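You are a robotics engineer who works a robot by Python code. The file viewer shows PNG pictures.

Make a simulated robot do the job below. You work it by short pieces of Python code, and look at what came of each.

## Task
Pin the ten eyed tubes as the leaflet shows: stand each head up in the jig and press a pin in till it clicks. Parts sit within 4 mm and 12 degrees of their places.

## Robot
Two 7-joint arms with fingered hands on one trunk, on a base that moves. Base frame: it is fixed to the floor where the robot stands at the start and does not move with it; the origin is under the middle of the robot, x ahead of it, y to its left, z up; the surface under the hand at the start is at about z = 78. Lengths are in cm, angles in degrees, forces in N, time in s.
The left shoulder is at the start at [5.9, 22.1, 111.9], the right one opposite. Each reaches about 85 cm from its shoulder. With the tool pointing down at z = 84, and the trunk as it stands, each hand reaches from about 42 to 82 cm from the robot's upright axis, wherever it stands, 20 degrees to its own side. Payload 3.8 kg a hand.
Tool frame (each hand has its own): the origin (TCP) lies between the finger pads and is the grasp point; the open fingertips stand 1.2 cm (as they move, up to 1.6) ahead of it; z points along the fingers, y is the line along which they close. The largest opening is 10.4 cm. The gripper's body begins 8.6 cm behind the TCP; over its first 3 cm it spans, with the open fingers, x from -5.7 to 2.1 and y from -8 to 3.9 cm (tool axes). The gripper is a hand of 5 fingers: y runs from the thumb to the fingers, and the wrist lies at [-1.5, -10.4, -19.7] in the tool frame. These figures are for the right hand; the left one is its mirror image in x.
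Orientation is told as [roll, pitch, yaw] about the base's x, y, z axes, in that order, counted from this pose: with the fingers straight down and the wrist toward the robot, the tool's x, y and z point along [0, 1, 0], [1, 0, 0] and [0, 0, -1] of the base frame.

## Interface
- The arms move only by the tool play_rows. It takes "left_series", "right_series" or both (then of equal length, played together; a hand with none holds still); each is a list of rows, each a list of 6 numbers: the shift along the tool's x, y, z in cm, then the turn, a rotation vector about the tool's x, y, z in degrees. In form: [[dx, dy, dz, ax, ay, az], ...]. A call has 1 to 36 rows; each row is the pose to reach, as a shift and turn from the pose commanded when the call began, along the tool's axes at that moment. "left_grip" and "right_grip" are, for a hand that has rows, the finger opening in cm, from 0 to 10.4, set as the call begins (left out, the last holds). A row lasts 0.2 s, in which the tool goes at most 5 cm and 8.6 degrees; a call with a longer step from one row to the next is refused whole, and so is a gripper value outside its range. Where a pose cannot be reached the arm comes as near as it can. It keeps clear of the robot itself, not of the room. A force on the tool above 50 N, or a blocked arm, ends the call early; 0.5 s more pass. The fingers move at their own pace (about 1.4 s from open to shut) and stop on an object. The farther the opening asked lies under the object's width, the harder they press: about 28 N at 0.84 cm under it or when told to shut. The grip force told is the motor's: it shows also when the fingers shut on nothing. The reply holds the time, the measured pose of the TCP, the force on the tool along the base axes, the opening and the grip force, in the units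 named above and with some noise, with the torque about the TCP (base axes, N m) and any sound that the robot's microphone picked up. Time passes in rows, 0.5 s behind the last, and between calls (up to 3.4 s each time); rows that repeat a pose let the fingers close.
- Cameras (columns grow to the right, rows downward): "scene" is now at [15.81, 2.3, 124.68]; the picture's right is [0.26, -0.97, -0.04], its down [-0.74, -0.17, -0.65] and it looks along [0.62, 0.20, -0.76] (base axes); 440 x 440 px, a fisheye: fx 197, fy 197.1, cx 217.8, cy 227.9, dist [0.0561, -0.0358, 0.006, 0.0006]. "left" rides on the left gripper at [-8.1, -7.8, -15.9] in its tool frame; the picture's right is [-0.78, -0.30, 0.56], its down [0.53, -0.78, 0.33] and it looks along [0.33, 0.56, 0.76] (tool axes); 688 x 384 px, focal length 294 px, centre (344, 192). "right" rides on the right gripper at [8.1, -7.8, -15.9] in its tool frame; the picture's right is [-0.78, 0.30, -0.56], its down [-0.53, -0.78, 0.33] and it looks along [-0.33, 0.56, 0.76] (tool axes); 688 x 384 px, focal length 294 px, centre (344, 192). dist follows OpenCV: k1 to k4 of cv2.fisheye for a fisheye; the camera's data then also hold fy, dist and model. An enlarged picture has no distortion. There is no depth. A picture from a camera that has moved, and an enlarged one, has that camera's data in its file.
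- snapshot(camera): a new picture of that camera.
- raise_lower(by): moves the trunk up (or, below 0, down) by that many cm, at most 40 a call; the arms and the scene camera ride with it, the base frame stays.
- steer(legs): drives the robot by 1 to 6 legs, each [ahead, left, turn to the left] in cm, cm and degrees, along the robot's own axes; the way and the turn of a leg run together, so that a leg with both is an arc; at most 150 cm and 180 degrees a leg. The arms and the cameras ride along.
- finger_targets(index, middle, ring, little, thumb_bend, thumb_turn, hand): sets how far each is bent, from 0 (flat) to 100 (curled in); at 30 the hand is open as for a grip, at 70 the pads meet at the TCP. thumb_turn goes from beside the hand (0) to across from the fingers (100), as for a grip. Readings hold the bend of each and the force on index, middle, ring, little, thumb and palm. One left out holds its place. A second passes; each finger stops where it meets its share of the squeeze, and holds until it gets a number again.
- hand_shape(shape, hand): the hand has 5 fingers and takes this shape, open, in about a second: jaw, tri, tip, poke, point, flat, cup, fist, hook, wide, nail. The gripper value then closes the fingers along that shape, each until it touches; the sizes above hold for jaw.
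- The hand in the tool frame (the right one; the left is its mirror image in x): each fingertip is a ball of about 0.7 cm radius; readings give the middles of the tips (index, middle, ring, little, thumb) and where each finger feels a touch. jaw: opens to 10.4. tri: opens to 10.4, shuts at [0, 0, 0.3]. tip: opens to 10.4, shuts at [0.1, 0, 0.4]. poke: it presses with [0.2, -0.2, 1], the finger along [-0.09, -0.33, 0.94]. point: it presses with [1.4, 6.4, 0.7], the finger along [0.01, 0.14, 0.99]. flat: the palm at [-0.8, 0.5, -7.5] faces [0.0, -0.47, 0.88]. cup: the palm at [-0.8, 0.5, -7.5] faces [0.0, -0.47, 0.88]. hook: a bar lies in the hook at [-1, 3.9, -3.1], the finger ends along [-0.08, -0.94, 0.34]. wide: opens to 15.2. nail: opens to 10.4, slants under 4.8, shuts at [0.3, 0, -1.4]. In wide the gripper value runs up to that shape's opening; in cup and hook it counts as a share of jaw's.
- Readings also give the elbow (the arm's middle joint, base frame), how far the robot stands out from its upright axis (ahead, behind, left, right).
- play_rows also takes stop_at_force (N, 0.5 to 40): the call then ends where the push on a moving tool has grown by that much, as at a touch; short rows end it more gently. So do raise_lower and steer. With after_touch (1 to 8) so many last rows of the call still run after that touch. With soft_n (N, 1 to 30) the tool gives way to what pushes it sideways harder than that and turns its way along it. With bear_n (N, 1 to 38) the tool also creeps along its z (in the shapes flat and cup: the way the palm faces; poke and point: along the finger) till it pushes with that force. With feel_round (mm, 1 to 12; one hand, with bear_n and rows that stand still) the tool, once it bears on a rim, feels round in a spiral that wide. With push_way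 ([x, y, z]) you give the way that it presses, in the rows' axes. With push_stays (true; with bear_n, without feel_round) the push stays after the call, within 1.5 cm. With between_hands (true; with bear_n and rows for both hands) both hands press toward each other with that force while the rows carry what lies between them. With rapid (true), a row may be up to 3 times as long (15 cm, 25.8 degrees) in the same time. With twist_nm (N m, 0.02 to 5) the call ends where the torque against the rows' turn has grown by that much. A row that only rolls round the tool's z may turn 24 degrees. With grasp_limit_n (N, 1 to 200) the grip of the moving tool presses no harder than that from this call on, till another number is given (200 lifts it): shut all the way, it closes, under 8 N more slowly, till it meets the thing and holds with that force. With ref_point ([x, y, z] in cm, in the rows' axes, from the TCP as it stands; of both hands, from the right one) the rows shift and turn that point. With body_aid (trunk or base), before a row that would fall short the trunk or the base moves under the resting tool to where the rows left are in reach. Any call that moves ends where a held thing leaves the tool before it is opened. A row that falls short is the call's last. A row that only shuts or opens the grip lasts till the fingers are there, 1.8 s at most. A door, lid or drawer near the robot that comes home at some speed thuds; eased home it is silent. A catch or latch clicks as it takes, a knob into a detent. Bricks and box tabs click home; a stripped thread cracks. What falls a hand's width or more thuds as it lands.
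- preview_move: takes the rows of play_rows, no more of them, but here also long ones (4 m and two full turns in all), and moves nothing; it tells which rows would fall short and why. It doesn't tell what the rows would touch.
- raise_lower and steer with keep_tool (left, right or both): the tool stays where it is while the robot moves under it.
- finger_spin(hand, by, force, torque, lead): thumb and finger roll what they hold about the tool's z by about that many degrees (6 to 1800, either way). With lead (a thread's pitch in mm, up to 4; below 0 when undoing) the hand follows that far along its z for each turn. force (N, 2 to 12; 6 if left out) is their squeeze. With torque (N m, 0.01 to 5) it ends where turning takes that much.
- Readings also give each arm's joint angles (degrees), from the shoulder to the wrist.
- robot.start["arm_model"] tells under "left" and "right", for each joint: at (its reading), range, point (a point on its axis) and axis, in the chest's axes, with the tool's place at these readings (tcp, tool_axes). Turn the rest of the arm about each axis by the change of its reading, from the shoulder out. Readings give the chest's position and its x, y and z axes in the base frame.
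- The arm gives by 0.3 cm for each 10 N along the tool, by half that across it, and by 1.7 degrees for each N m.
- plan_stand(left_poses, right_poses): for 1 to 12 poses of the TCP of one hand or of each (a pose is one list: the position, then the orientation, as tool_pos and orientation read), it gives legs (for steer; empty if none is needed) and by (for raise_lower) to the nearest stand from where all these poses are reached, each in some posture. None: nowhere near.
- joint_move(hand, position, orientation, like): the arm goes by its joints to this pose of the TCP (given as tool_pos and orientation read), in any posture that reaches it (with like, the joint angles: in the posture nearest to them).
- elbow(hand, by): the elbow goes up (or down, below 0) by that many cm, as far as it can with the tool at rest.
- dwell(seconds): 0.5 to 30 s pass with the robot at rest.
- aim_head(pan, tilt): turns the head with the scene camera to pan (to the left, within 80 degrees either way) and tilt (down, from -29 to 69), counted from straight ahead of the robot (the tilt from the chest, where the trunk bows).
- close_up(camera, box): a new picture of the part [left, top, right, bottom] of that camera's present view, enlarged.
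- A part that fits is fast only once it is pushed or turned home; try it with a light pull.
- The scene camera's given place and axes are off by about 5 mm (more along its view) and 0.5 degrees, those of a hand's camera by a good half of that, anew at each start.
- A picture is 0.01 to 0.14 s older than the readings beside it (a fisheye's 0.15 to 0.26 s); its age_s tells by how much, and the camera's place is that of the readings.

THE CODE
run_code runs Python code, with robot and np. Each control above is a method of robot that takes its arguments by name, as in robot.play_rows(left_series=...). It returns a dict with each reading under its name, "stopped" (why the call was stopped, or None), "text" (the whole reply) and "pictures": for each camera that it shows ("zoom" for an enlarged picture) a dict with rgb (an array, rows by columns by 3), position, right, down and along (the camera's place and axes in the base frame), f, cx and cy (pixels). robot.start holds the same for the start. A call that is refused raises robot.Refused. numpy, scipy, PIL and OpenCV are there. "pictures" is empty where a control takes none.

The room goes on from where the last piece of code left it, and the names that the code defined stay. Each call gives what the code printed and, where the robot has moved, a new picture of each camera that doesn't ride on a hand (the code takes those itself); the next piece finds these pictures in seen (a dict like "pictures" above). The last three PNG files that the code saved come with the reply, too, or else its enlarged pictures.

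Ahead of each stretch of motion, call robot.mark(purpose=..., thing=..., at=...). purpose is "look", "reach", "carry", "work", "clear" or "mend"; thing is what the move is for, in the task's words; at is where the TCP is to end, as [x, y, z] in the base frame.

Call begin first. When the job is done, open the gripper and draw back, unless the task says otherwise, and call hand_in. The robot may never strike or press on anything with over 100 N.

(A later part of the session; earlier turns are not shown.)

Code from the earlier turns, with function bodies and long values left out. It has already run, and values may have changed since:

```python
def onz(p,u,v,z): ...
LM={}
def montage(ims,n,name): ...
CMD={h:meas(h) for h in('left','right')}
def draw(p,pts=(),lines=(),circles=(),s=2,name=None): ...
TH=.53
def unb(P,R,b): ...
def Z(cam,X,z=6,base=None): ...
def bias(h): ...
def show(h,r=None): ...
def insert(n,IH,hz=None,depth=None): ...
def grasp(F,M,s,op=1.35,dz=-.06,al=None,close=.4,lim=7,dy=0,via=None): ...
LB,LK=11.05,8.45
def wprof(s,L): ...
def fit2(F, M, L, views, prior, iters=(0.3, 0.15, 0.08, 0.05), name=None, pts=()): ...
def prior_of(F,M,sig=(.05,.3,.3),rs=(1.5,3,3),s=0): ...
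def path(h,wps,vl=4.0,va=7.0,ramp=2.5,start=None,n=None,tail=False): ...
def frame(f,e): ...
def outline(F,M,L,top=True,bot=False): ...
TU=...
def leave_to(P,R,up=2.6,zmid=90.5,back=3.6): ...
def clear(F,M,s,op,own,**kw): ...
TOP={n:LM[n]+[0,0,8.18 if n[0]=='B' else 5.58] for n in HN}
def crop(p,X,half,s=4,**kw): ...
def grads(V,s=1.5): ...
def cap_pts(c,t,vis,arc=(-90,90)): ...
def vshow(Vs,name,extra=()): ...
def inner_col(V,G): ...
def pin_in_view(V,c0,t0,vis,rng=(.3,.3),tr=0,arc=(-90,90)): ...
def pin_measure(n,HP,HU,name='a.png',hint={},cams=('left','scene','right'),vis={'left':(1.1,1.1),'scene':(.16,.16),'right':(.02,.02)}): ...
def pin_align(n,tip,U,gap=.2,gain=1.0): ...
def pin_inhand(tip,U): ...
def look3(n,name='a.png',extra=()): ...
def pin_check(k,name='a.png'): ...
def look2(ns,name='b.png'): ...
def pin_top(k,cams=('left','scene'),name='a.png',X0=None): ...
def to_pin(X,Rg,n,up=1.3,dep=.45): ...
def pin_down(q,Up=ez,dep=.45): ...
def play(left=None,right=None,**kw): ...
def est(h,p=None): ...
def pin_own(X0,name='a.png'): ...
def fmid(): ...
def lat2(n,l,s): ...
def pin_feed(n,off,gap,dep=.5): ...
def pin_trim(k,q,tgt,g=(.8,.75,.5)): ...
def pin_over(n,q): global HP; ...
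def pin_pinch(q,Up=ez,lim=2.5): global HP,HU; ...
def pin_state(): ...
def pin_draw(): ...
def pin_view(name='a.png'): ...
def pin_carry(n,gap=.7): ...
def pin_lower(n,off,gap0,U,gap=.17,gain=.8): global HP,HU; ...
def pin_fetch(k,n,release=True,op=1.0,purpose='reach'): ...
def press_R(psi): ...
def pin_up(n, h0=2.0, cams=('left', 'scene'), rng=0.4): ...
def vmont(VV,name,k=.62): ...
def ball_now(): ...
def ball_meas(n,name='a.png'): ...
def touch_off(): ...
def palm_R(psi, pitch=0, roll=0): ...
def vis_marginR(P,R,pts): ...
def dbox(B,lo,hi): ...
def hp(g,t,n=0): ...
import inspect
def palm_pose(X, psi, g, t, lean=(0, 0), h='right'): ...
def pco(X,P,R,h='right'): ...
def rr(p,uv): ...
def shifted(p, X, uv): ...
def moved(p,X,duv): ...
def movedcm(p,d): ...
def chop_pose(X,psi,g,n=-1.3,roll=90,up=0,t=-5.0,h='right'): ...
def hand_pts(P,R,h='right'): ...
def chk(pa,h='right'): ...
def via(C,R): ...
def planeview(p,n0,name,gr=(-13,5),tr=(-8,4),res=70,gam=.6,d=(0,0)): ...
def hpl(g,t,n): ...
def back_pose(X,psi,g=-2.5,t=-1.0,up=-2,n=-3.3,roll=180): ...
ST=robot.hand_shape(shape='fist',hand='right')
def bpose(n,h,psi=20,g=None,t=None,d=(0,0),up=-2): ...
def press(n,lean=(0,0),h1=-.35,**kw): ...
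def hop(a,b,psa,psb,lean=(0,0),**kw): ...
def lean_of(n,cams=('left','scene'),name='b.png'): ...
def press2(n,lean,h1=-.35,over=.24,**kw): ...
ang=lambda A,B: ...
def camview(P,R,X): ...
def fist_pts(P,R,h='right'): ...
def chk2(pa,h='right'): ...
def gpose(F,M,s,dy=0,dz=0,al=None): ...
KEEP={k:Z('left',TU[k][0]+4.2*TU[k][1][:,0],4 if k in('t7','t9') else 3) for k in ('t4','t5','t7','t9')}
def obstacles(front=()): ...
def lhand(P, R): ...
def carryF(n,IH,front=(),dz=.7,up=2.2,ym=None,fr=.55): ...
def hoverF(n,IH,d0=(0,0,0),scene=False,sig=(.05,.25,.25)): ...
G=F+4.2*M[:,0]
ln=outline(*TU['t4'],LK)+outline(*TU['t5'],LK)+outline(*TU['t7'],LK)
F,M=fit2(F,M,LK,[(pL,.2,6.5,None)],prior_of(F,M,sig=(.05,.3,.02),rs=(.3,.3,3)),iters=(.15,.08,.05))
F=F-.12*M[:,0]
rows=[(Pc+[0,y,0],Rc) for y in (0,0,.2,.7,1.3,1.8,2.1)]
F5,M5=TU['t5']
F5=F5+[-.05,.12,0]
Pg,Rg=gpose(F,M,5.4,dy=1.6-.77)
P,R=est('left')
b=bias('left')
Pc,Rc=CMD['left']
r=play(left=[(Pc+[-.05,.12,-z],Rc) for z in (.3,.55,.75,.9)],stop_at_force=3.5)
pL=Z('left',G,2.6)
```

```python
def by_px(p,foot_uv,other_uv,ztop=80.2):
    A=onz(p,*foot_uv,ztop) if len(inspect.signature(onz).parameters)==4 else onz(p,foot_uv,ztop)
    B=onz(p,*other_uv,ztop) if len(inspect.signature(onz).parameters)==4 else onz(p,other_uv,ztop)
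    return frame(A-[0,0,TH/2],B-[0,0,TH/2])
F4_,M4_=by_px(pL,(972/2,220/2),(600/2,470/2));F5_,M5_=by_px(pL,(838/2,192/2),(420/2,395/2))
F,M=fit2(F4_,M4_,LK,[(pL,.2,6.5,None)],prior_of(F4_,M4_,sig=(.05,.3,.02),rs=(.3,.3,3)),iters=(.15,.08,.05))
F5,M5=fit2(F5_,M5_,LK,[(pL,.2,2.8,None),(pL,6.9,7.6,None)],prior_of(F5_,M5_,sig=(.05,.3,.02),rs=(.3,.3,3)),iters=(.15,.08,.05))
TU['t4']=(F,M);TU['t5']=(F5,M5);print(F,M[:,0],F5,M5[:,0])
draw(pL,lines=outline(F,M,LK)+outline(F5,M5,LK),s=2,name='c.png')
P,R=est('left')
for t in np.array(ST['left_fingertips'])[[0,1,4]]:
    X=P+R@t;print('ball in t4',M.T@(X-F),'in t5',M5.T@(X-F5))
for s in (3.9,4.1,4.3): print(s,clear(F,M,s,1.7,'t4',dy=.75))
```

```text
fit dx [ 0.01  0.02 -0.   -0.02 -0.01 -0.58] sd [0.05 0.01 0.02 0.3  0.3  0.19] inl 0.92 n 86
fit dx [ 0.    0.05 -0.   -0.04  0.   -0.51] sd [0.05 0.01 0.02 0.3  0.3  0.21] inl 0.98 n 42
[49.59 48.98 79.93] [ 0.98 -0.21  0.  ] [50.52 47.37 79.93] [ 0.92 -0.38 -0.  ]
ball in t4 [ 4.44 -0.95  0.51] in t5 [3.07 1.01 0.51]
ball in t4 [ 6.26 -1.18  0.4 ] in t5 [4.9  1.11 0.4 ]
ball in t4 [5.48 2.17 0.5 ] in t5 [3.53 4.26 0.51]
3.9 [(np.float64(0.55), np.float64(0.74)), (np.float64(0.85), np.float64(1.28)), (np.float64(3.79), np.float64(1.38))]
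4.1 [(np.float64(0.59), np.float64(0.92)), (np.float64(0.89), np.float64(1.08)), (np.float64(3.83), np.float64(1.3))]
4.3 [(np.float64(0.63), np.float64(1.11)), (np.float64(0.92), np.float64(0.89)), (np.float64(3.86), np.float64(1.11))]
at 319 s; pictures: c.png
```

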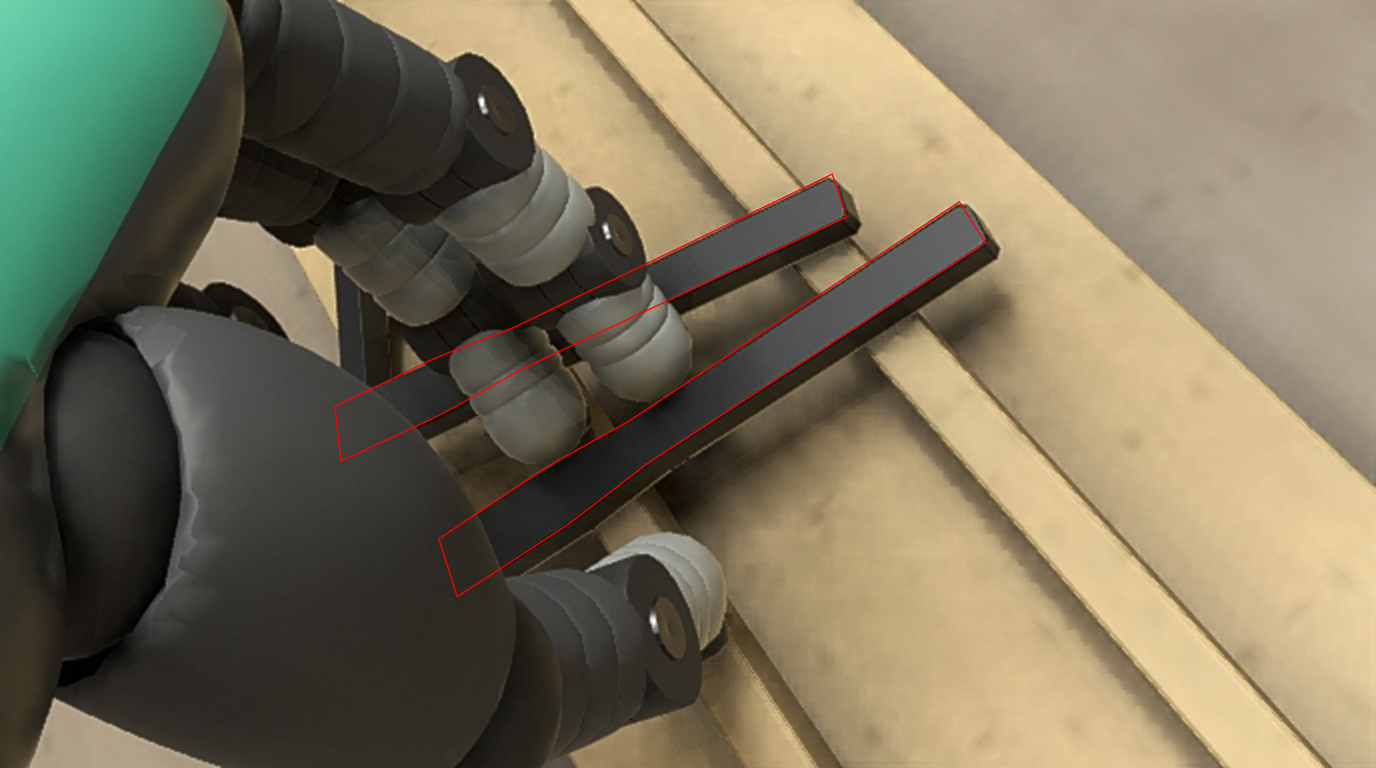

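```python
Pc,Rc=CMD['left'];b=bias('left')
Pg,_=gpose(F,M,4.15,dy=1.15);Pg=Pg-b[0]*[1,1,0];print(Pc,Pg)
ws=[(Pc+[-.1,.2,.2],Rc),(np.r_[Pg[0]+.15,Pg[1]-.25,80.8],Rc),(Pg,Rc)]
robot.mark(purpose='reach',thing='second black tube',at=[float(v) for v in Pg])
r=play(left=path('left',ws,vl=.55),stop_at_force=5);show('left')
if not r['stopped']:
    r=play(left=[CMD['left']],left_grip=.15,grasp_limit_n=7);show('left')
pL=Z('left',G,2.6);draw(pL,lines=outline(F,M,LK)+outline(F5,M5,LK),s=2,name='c.png');
```

```text
[54.9  48.35 80.65] [53.76 49.28 80.29]
t=320.2 left pos [53.97 49.27 80.39] err [ 0.21 -0.01  0.1 ] rot [-0.4   0.33  0.1 ] F [0.4, 0.5, 0.8] M [-0.02, -0.01, 0.05] w 1.84 g 0.1 stopped None
   > left joints allow a turn about the tool's z of: [100.0, -230.0]
  tips [[-0.92, 1.47, 0.36], [0.91, 1.61, 0.4], [-0.03, -1.78, 0.23]] forces [0.0, 0.9, 0.1, 0.1, 0.1, 0.1] touch [None, [0.84, 3.09, 0.31], None, None, None]
t=321.8 left pos [53.96 49.23 80.4 ] err [ 0.2  -0.05  0.11] rot [-0.4   0.33  0.1 ] F [-0.5, -0.1, 0.9] M [-0.01, 0.0, 0.0] w 0.0 g 6.8 stopped None
   > left_mean force: [0.2, 0.05, 0.29]
   > right_mean force: [0.27, -0.15, 0.03]
   > left joints allow a turn about the tool's z of: [100.0, -230.0]
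  tips [[-0.95, 0.59, 0.43], [0.93, 0.82, 0.4], [-0.01, -0.97, 0.35]] forces [4.4, 3.6, 0.1, 0.0, 7.7, 0.0] touch [[-0.91, 0.15, 0.49], [0.98, 0.3, 0.4], None, None, [0.0, -0.5, 0.38]]
at 322 s; pictures: scene, c.png
```

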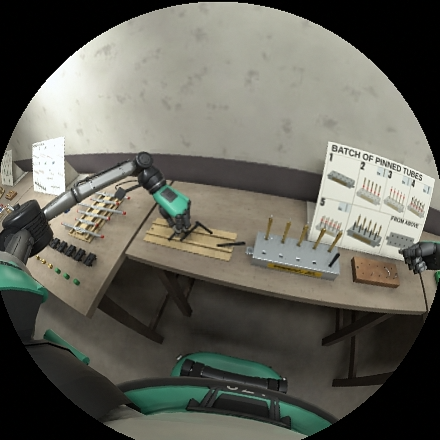

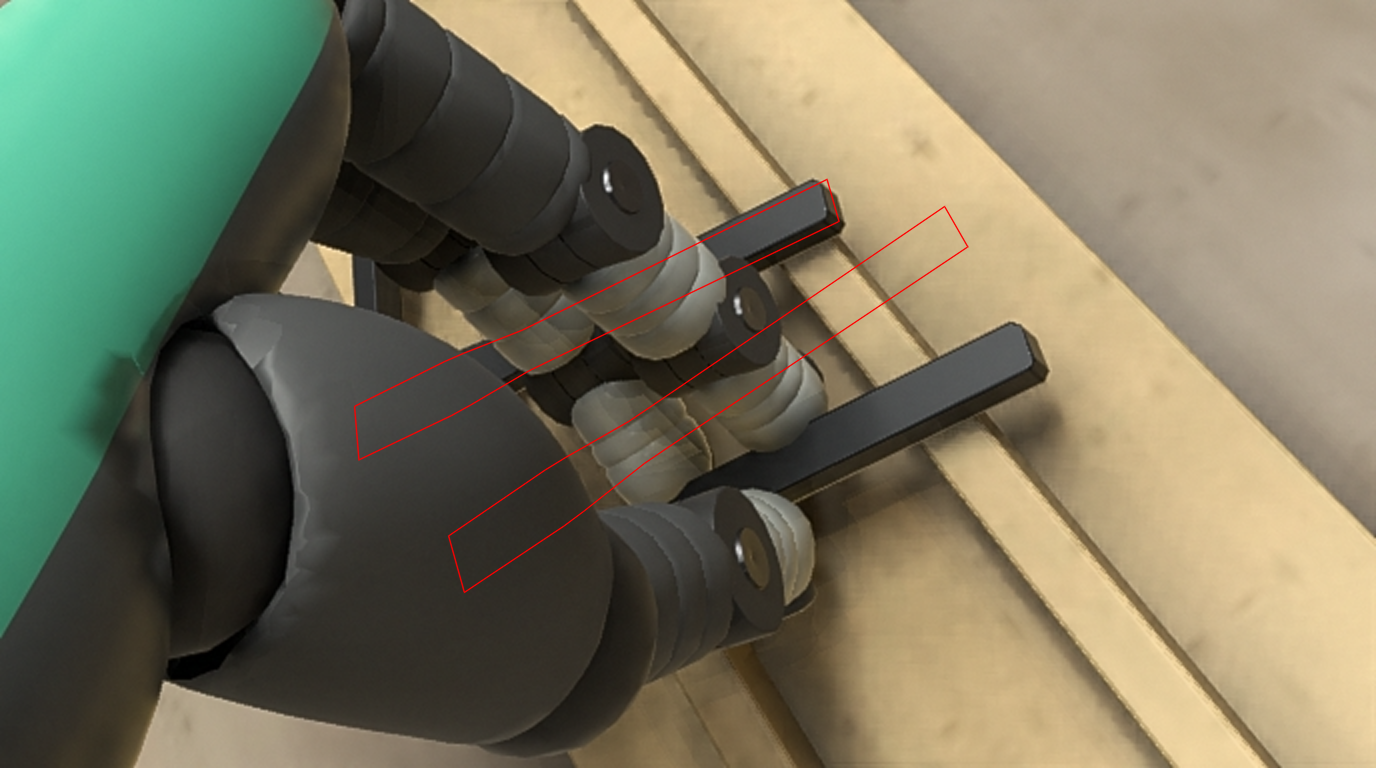

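```python
F4_,M4_=by_px(pL,(1024/2,343/2),(820/2,438/2))
F,M=fit2(F4_,M4_,LK,[(pL,.2,2.8,None)],prior_of(F4_,M4_,sig=(.05,.3,.02),rs=(.3,.3,3)),iters=(.15,.08,.05))
P,R=est('left');IH0=(R.T@(F-P),R.T@M);print(IH0[0],IH0[1][:,0],'grip point',IH0[0]-IH0[0][0]/IH0[1][0,0]*IH0[1][:,0])
pa,P,R=carryF('F3',IH0,front=['F4'])
robot.mark(purpose='carry',thing='second black tube',at=[float(v) for v in P-[0,0,2.7]])
r=play(left=pa);show('left');print(r['left_joint angles'])
Fh,Mh,IH,zs=hoverF('F3',IH0,d0=[.25,0,0])
```

```text
fit dx [ 0.   -0.01 -0.   -0.01  0.01  1.22] sd [0.05 0.01 0.02 0.3  0.3  0.34] inl 0.97 n 36
[-4.2  -0.47  0.62] [ 1.    0.07 -0.04] grip point [ 0.   -0.16  0.46]
17 every row is in reach clear tube/hand [2.67 1.47] foot z over jig 83.69 over rack 83.46
t=325.6 left pos [50.03  9.06 87.29] err [0.23 0.01 0.29] rot [-0.21  0.37 -0.25] F [0.2, 0.9, -0.1] M [0.01, -0.01, -0.03] w 0.0 g 6.5 stopped None
   > left joints allow a turn about the tool's z of: [140.0, -100.0]
  tips [[-1.0, 0.48, 0.47], [0.9, 0.71, 0.4], [0.05, -1.09, 0.32]] forces [4.7, 3.4, 0.0, 0.0, 8.0, 0.0] touch [[-0.92, 0.15, 0.46], [1.04, 0.18, 0.44], None, None, [-0.04, -0.5, 0.39]]
[35.4, 19.2, -77.2, 112.0, -52.4, -42.1, -6.3]
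fit dx [-0.    0.05  0.2   3.19  0.52 -0.28] sd [0.05 0.01 0.01 0.55 0.08 0.29] inl 0.99 n 79
foot-hole [0.21 0.03 0.89] axis [ 0.02 -0.    1.  ] yaw 1.7 grip point in tool [ 0.03 -0.2   0.55]
at 326 s; pictures: scene, a.png, b.png, c.png
```

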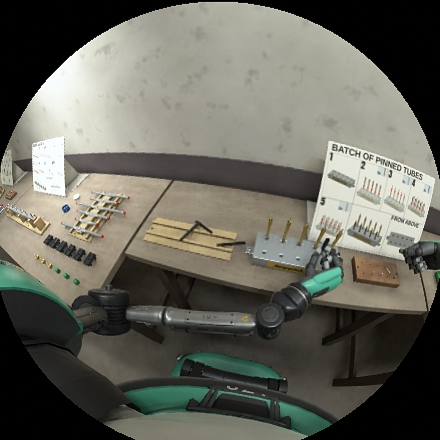

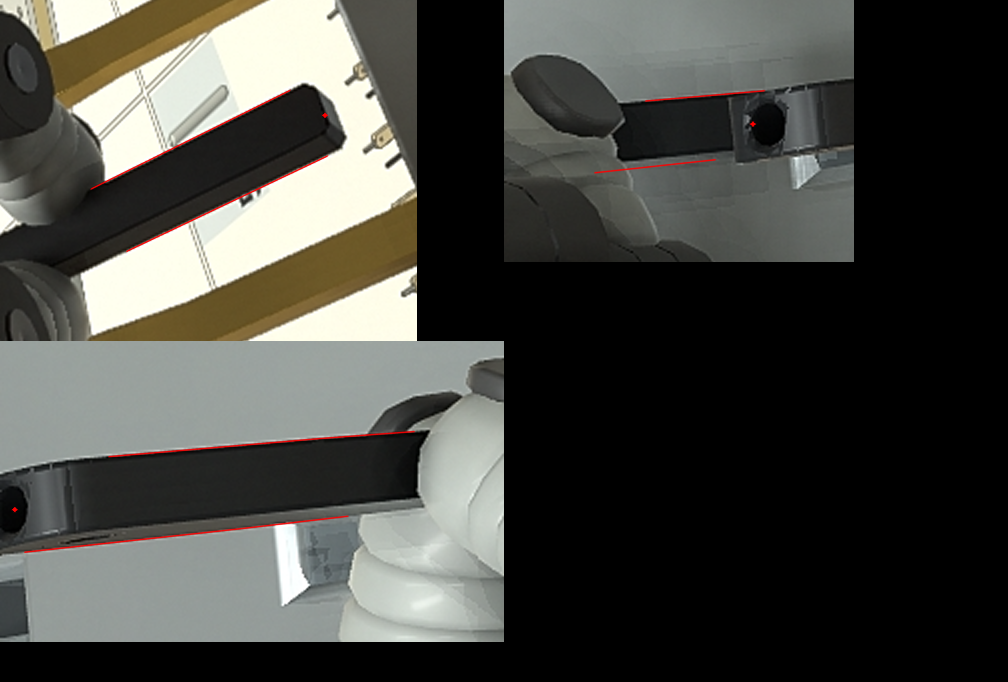

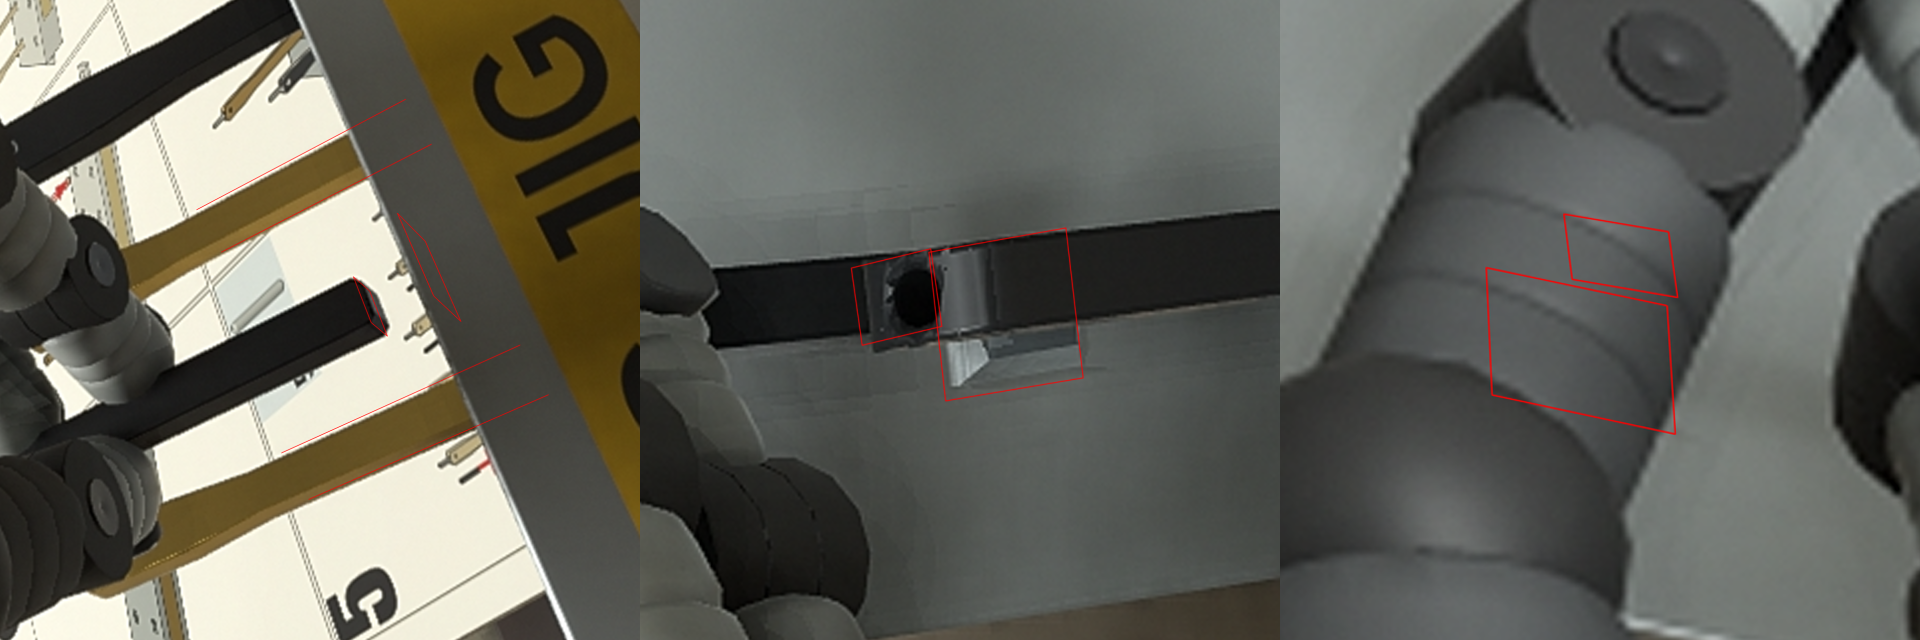

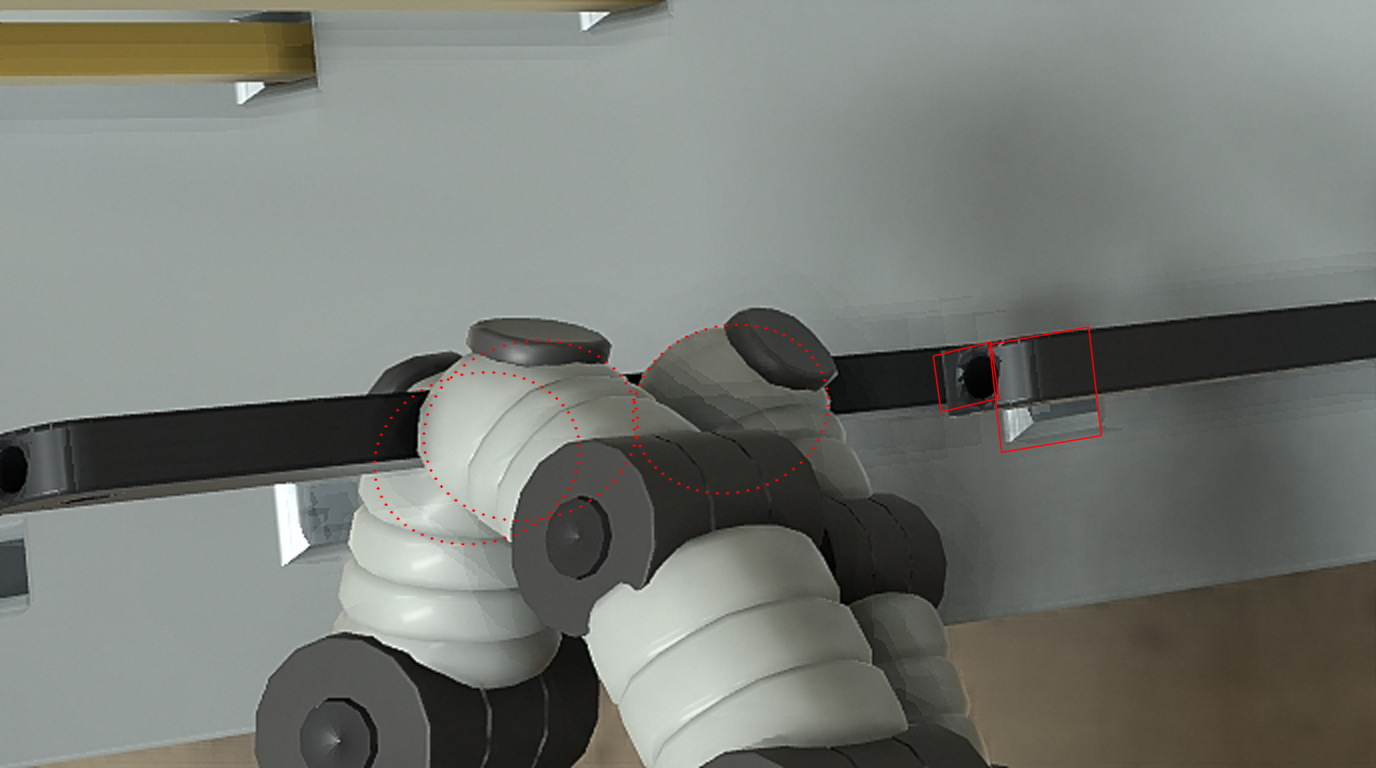

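```python
P,R=est('left');IH=(R.T@(Fh+[-.03,-.05,0]-P),IH[1])
dep=insert('F3',IH,depth=1.95)
def release_go(name,nxt,Pg,Rg,front,up=2.8,op=1.6,zmid=88.5,g2=None):
    robot.mark(purpose='clear',thing=name,at=[float(v) for v in CMD['left'][0]])
    r=play(left=[CMD['left']],left_grip=op);show('left')
    pa=leave_to(Pg,Rg,up=up,zmid=zmid,back=3.0)
    O=obstacles(front);print([float(round(np.linalg.norm(lhand(p,r_)[:,None]-O,axis=2).min()-1.2,1)) for p,r_ in pa])
    robot.mark(purpose='reach',thing=nxt,at=[float(v) for v in Pg])
    r=play(left=pa);show('left')
TU.pop('t1');TU.pop('t4')
F,M=TU['t5'];print([(s,clear(F,M,s,1.15,'t5')) for s in (3.2,3.4,3.6,3.8)])
if dep>1.7 and not ST['stopped']:
    Pg,Rg=gpose(F,M,3.5)
    release_go('second black tube','third black tube',Pg,Rg,['F4','F3'])
    G=F+3.5*M[:,0];pL=Z('left',G,2.2)
    draw(pL,lines=outline(F,M,LK)+outline(*TU['t7'],LK),s=2,name='c.png');draw(Z('scene',LM['F3']+[0,0,3],8),pts=[TOP['F4'],TOP['F3']],s=2,name='b.png');
```

```text
correction [-0.25  0.06 -0.01] [-0.14 -0.9  -2.97]
t=327.9 left pos [49.66  9.04 84.37] err [ 0.11 -0.07  0.22] rot [-0.39  0.41  0.09] F [-1.4, -0.3, 0.0] M [-0.02, 0.03, 0.0] w 0.0 g 6.7 stopped None
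   > left joints allow a turn about the tool's z of: [140.0, -100.0]
  tips [[-1.0, 0.48, 0.47], [0.9, 0.71, 0.4], [0.05, -1.09, 0.32]] forces [4.7, 3.4, 0.0, 0.1, 7.9, 0.1] touch [[-0.82, 0.09, 0.36], [1.01, 0.16, 0.42], None, None, [-0.01, -0.63, 0.37]]
  depth 1.97
[(3.2, [(np.float64(5.78), np.float64(0.59)), (np.float64(4.21), np.float64(1.38)), (np.float64(5.52), np.float64(1.34))]), (3.4, [(np.float64(5.59), np.float64(0.77)), (np.float64(4.02), np.float64(1.32)), (np.float64(5.33), np.float64(1.16))]), (3.6, [(np.float64(5.4), np.float64(0.94)), (np.float64(3.83), np.float64(1.14)), (np.float64(5.14), np.float64(0.98))]), (3.8, [(np.float64(5.21), np.float64(1.13)), (np.float64(3.64), np.float64(0.96)), (np.float64(4.95), np.float64(0.8))])]
t=329.5 left pos [49.65  9.07 84.38] err [ 0.1  -0.04  0.23] rot [-0.28  0.5  -0.02] F [0.8, -0.2, 0.2] M [0.01, 0.03, 0.02] w 1.78 g 0.1 stopped None
   > left_mean force: [-0.05, -0.04, -0.22]
   > right_mean force: [0.01, -0.02, 0.04]
   > left joints allow a turn about the tool's z of: [140.0, -100.0]
  tips [[-0.94, 1.5, 0.4], [0.89, 1.56, 0.42], [0.0, -1.57, 0.29]] forces [0.0, 0.0, 0.0, 0.0, 0.2, 0.0] touch None
16 every row is in reach
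[0.2, 2.2, 3.3, 5.9, 7.2, 7.3, 7.5, 8.3, 9.0, 10.0, 11.8, 14.1, 16.5, 17.8, 18.0, 18.1]
t=333.0 left pos [53.78 45.96 83.08] err [ 0.03 -0.08 -0.01] rot [-0.36  0.58 -0.16] F [0.1, 0.4, -0.2] M [-0.01, 0.01, -0.01] w 1.78 g 0.1 stopped None
   > left joints allow a turn about the tool's z of: [100.0, -230.0]
  tips [[-0.94, 1.5, 0.4], [0.89, 1.56, 0.42], [0.0, -1.57, 0.29]] forces [0.1, 0.1, 0.0, 0.1, 0.0, 0.1] touch None
at 333 s; pictures: scene, c.png, b.png
```

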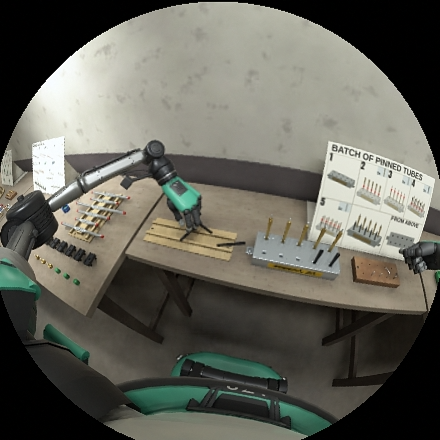

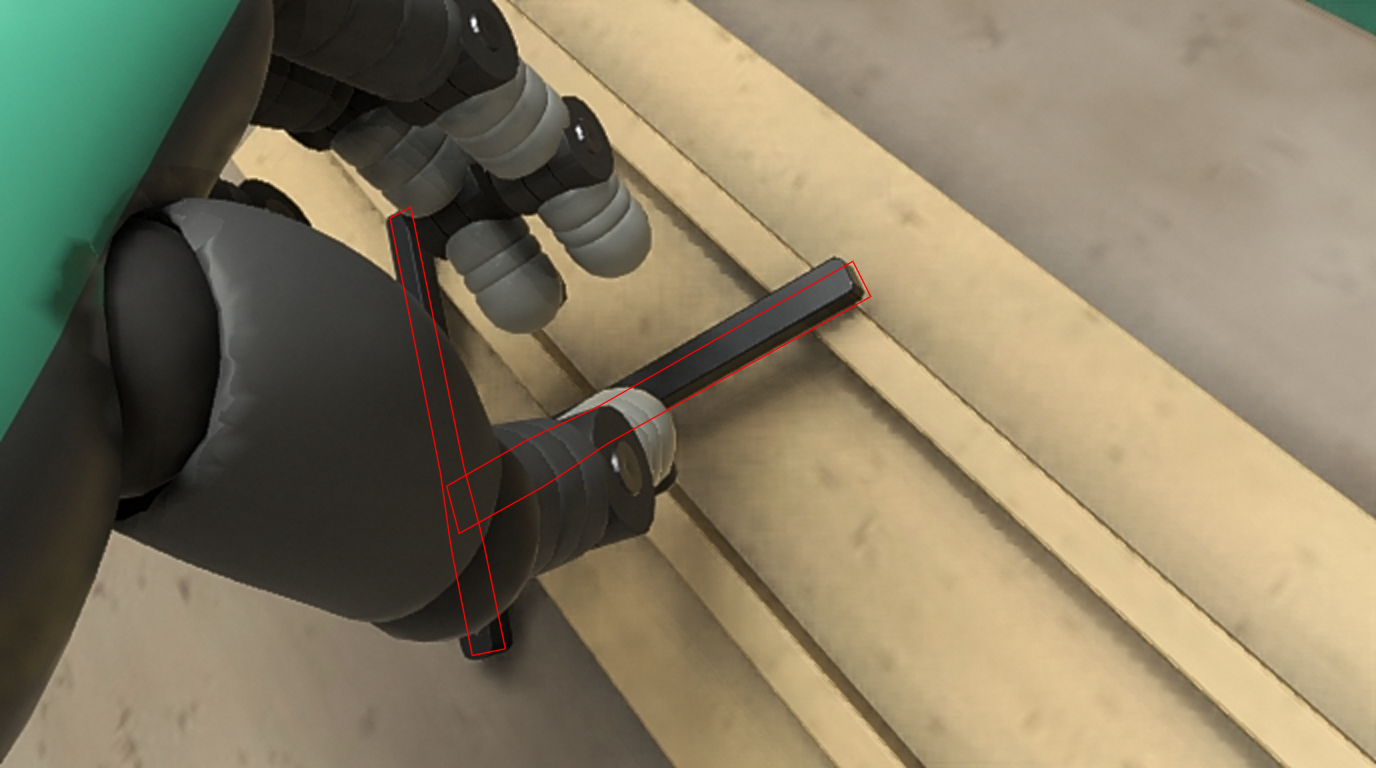

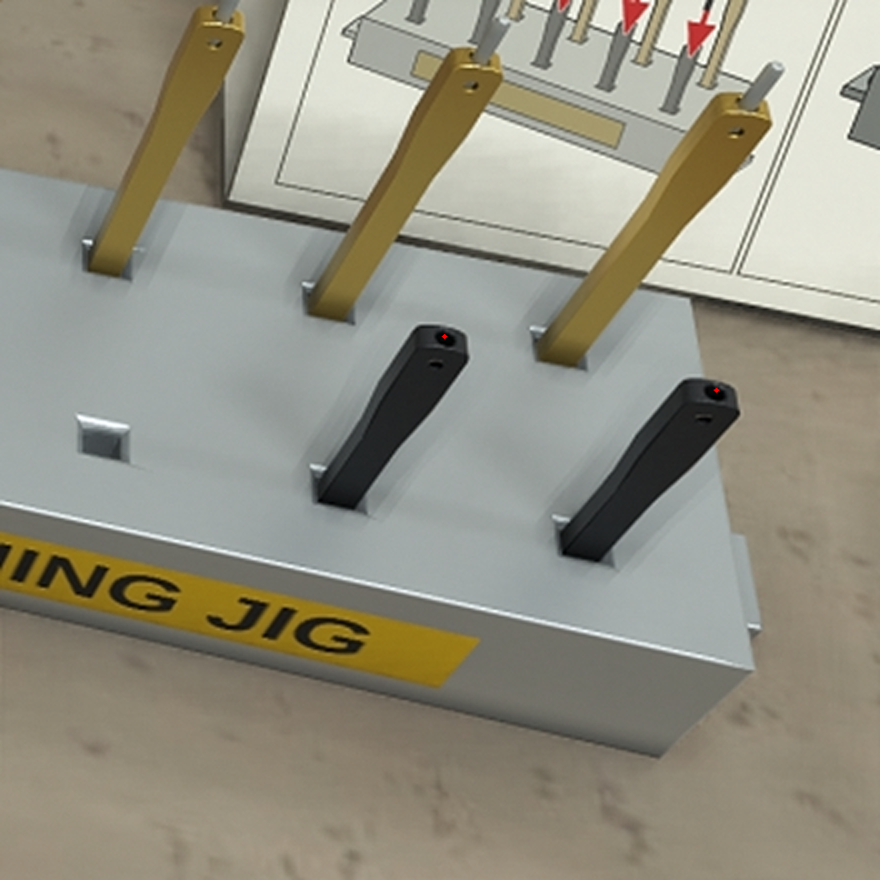

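```python
F_,M_=by_px(pL,(844/2,272/2),(640/2,388/2))
F,M=fit2(F_,M_,LK,[(pL,.2,3.6,None)],prior_of(F_,M_,sig=(.05,.3,.02),rs=(.3,.3,3)),iters=(.15,.08,.05));print(F,M[:,0]);TU['t5']=(F,M)
print([(s,np.array(clear(F,M,s,1.15,'t5'))[:,1]) for s in (3.2,3.3,3.4,3.5,3.6)])
rl=[(np.array([x+.022*(y-51),y,79.67]),np.array([x+.022*(y+12-51),y+12,79.67])) for x in(51.03,51.82,55.37,56.17) for y in (40,)]
draw(pL,lines=outline(F,M,LK)+rl,s=2,name='c.png');
```

```text
fit dx [-0.   -0.   -0.   -0.01  0.01  0.28] sd [0.05 0.01 0.02 0.3  0.3  0.24] inl 1.00 n 46
[50.61 47.06 79.93] [ 0.93 -0.38 -0.  ]
[(3.2, array([0.7 , 1.38, 1.24])), (3.3, array([0.79, 1.3 , 1.15])), (3.4, array([0.87, 1.21, 1.06])), (3.5, array([0.96, 1.12, 0.97])), (3.6, array([1.05, 1.03, 0.88]))]
at 333 s; pictures: c.png
```

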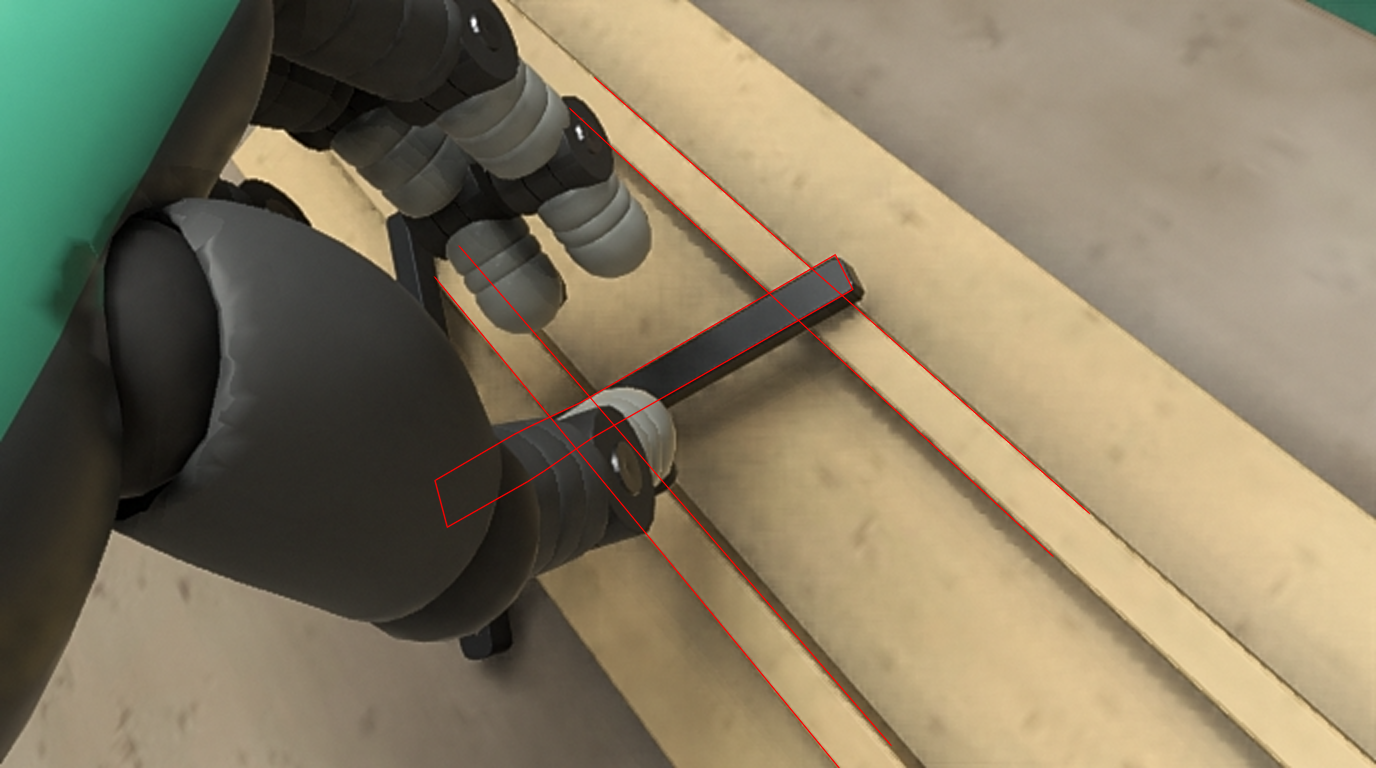

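```python
IH0=grasp(F,M,3.53,op=1.15,dy=.05,dz=0,close=.15,via=1.1)
def held3(): 
    f=ST['left_finger forces'];return min(f[0],f[1])>1.5 and f[4]>4
if IH0 is not None and held3():
    pa,P,R=carryF('F2',IH0,front=['F4','F3'])
    robot.mark(purpose='carry',thing='third black tube',at=[float(v) for v in P-[0,0,2.3]])
    r=play(left=pa);show('left');print(r['left_joint angles'])
    Fh,Mh,IH,zs=hoverF('F2',IH0,d0=[.15,0,0])
else: draw(Z('left',G,2.2),lines=outline(F,M,LK),s=2,name='c.png')
```

```text
t=333.9 left pos [53.84 45.61 81.43] err [ 0.03 -0.23  0.13] rot [-0.17  0.36  0.04] F [0.8, -0.6, -0.3] M [0.01, 0.01, 0.01] w 1.3 g 0.0 stopped None
   > left joints allow a turn about the tool's z of: [100.0, -230.0]
t=334.7 left pos [53.97 45.81 80.25] err [ 0.14 -0.09  0.08] rot [-0.3  -0.03 -0.14] F [0.7, -0.3, -0.8] M [-0.01, -0.03, -0.01] w 1.14 g 0.1 stopped None
   > left joints allow a turn about the tool's z of: [100.0, -230.0]
  tips [[-0.86, 1.31, 0.37], [0.98, 1.27, 0.36], [-0.01, -1.35, 0.3]] forces [0.1, 0.1, 0.0, 0.0, 0.0, 0.1] touch None
t=335.9 left pos [53.99 45.79 80.26] err [ 0.16 -0.11  0.09] rot [-0.3  -0.03 -0.14] F [-0.8, 0.4, 0.8] M [-0.02, -0.03, -0.04] w 0.17 g 6.8 stopped None
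   > left_mean force: [-0.19, -0.16, 0.03]
   > right_mean force: [-0.08, -0.12, 0.16]
   > left joints allow a turn about the tool's z of: [100.0, -230.0]
  tips [[-0.87, 0.76, 0.3], [0.8, 0.81, 0.42], [0.0, -1.02, 0.32]] forces [3.8, 3.6, 0.1, 0.1, 7.4, 0.1] touch [[-0.87, 0.19, 0.35], [0.88, 0.23, 0.39], None, None, [-0.05, -0.39, 0.32]]
  IH0 [-3.55  0.09  0.43] [ 1.   -0.   -0.03]
17 every row is in reach clear tube/hand [2.46 1.6 ] foot z over jig 83.77 over rack 83.38
t=339.7 left pos [50.05 13.82 86.59] err [ 0.01 -0.05  0.26] rot [-0.4   0.24 -0.04] F [-0.8, 0.3, 0.6] M [0.01, 0.02, 0.02] w 0.07 g 7.2 stopped None
   > left joints allow a turn about the tool's z of: [140.0, -130.0]
  tips [[-0.87, 0.76, 0.3], [0.97, 0.68, 0.37], [-0.06, -1.02, 0.32]] forces [4.1, 3.5, 0.0, 0.0, 7.6, 0.1] touch [[-0.83, 0.17, 0.35], [0.87, 0.19, 0.47], None, None, [-0.05, -0.46, 0.31]]
[34.3, 28.0, -75.8, 117.9, -50.5, -41.1, -9.0]
fit dx [ 0.    0.15 -0.02  1.67 -1.23 -0.23] sd [0.05 0.01 0.01 0.52 0.08 0.45] inl 0.94 n 80
foot-hole [0.22 0.04 0.87] axis [-0.02  0.    1.  ] yaw 0.3 grip point in tool [ 0.01 -0.06  0.42]
at 340 s; pictures: scene, a.png, b.png, c.png
```

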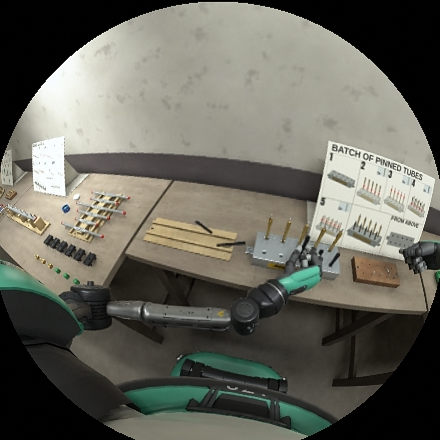

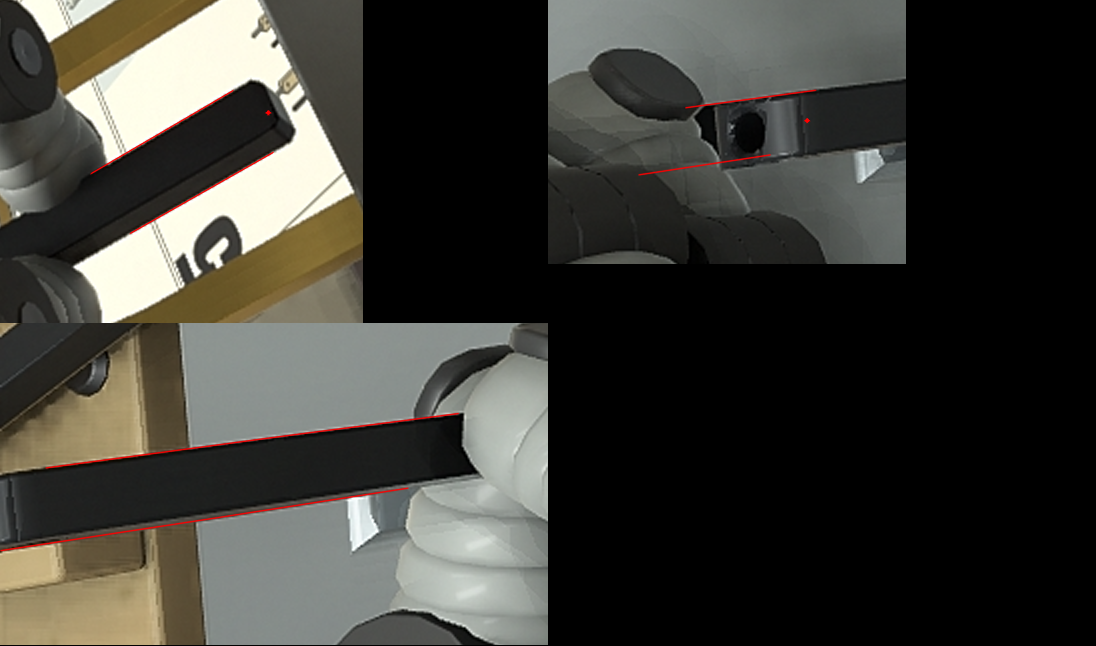

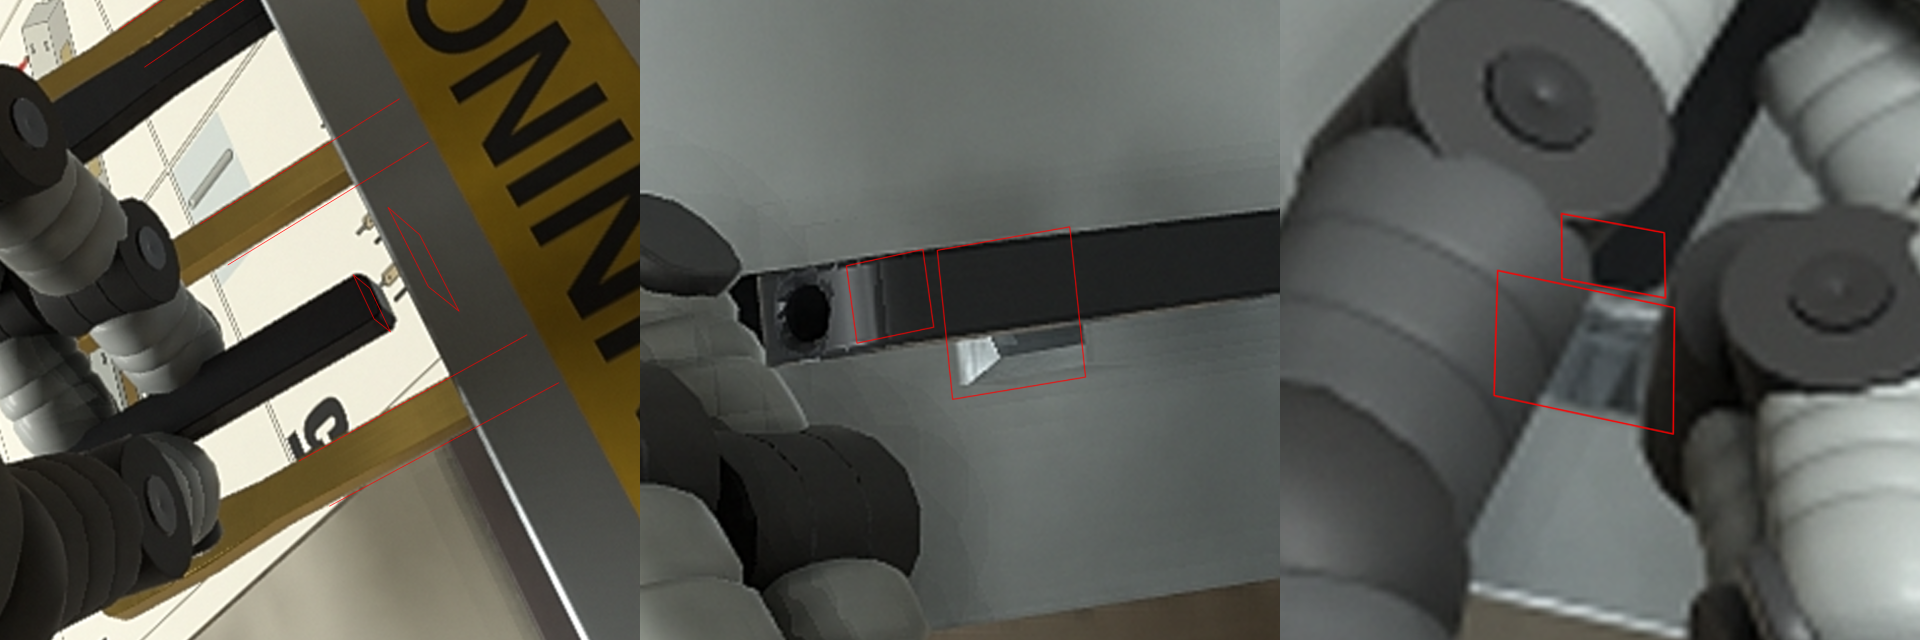

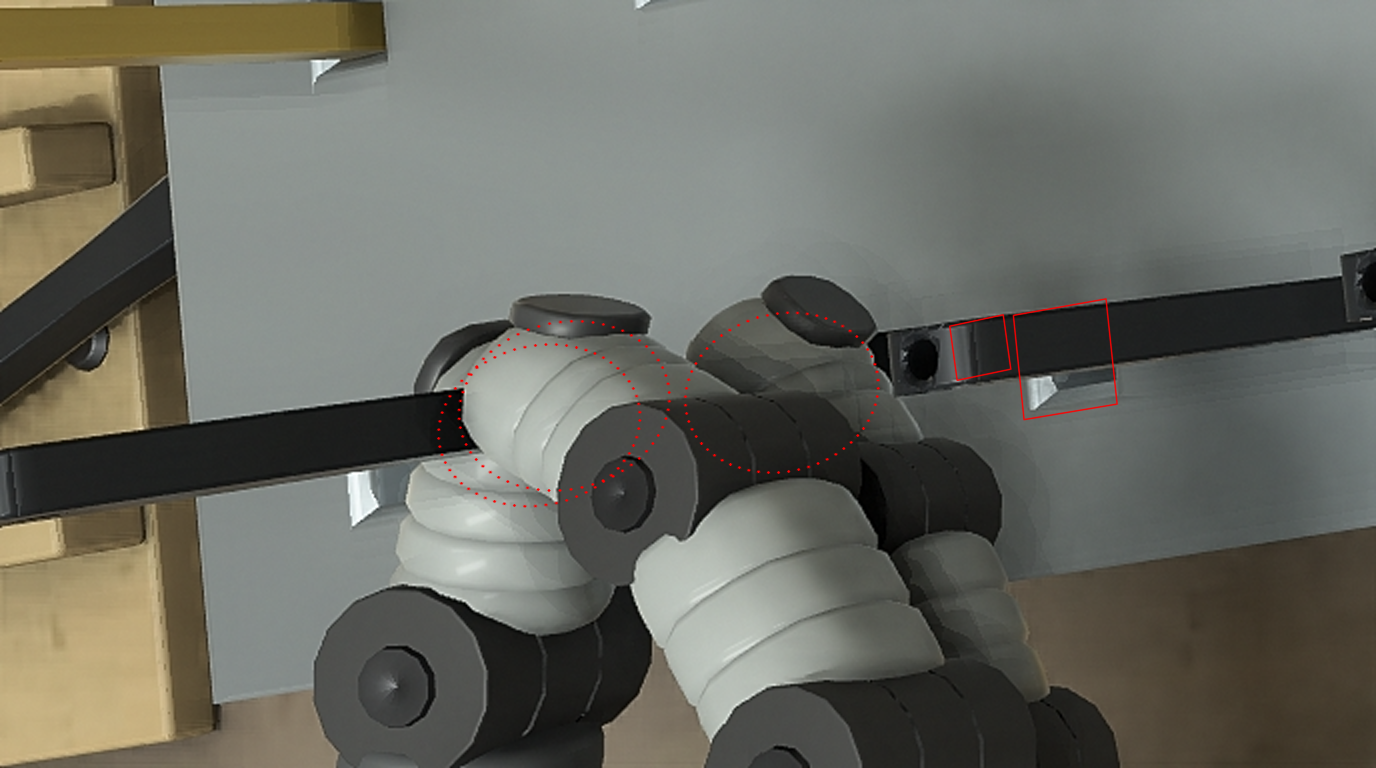

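```python
P,R=est('left');IH=(R.T@(Fh+[-.04,0.02,-.08]-P),IH[1])
dep=insert('F2',IH,depth=1.6);TU.pop('t5')
ims=[]
for k in ('t7','t9'):
    F,M=TU[k];G=F+4.2*M[:,0];ln=outline(F,M,LK,bot=True)
    ims+=[crop(Z('scene',G,9),G,5.2,lines=ln),crop(KEEP[k],G,5.2,lines=ln),crop(Z('right',G,6),G,5.2,lines=ln)]
    print(k,F,M)
montage(ims,3,'a.png')
```

```text
correction [-0.12 -0.07  0.01] [ 0.19  0.96 -1.54]
t=341.5 left pos [49.89 13.82 85.54] err [0. 0. 0.] rot [0. 0. 0.] F [-0.4, -0.3, -0.5] M [-0.03, 0.0, 0.01] w 0.14 g 7.3 stopped stopped in row 6 (left hand): the force on the tool changed by as much as was asked; the commanded pose now lies on the row's line, as far along as the tool got
   > left joints allow a turn about the tool's z of: [150.0, -140.0]
   > stopped in row 6 (left hand): the force on the tool changed by as much as was asked; the commanded pose now lies on the row's line, as far along as the tool got
  tips [[-0.87, 0.76, 0.3], [0.83, 0.77, 0.41], [0.1, -0.93, 0.34]] forces [4.0, 3.4, 0.0, 0.0, 7.5, 0.0] touch [[-0.75, 0.21, 0.39], [0.85, 0.27, 0.44], None, None, [0.07, -0.29, 0.23]]
  depth 0.16
t7 [55.28 38.88 80.19] [[ 0.55 -0.77  0.31]
 [ 0.81  0.59  0.03]
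 [-0.21  0.23  0.95]]
t9 [51.55 36.2  80.05] [[ 0.45  0.89  0.09]
 [-0.87  0.45 -0.18]
 [-0.2  -0.    0.98]]
at 342 s; pictures: scene, a.png
```

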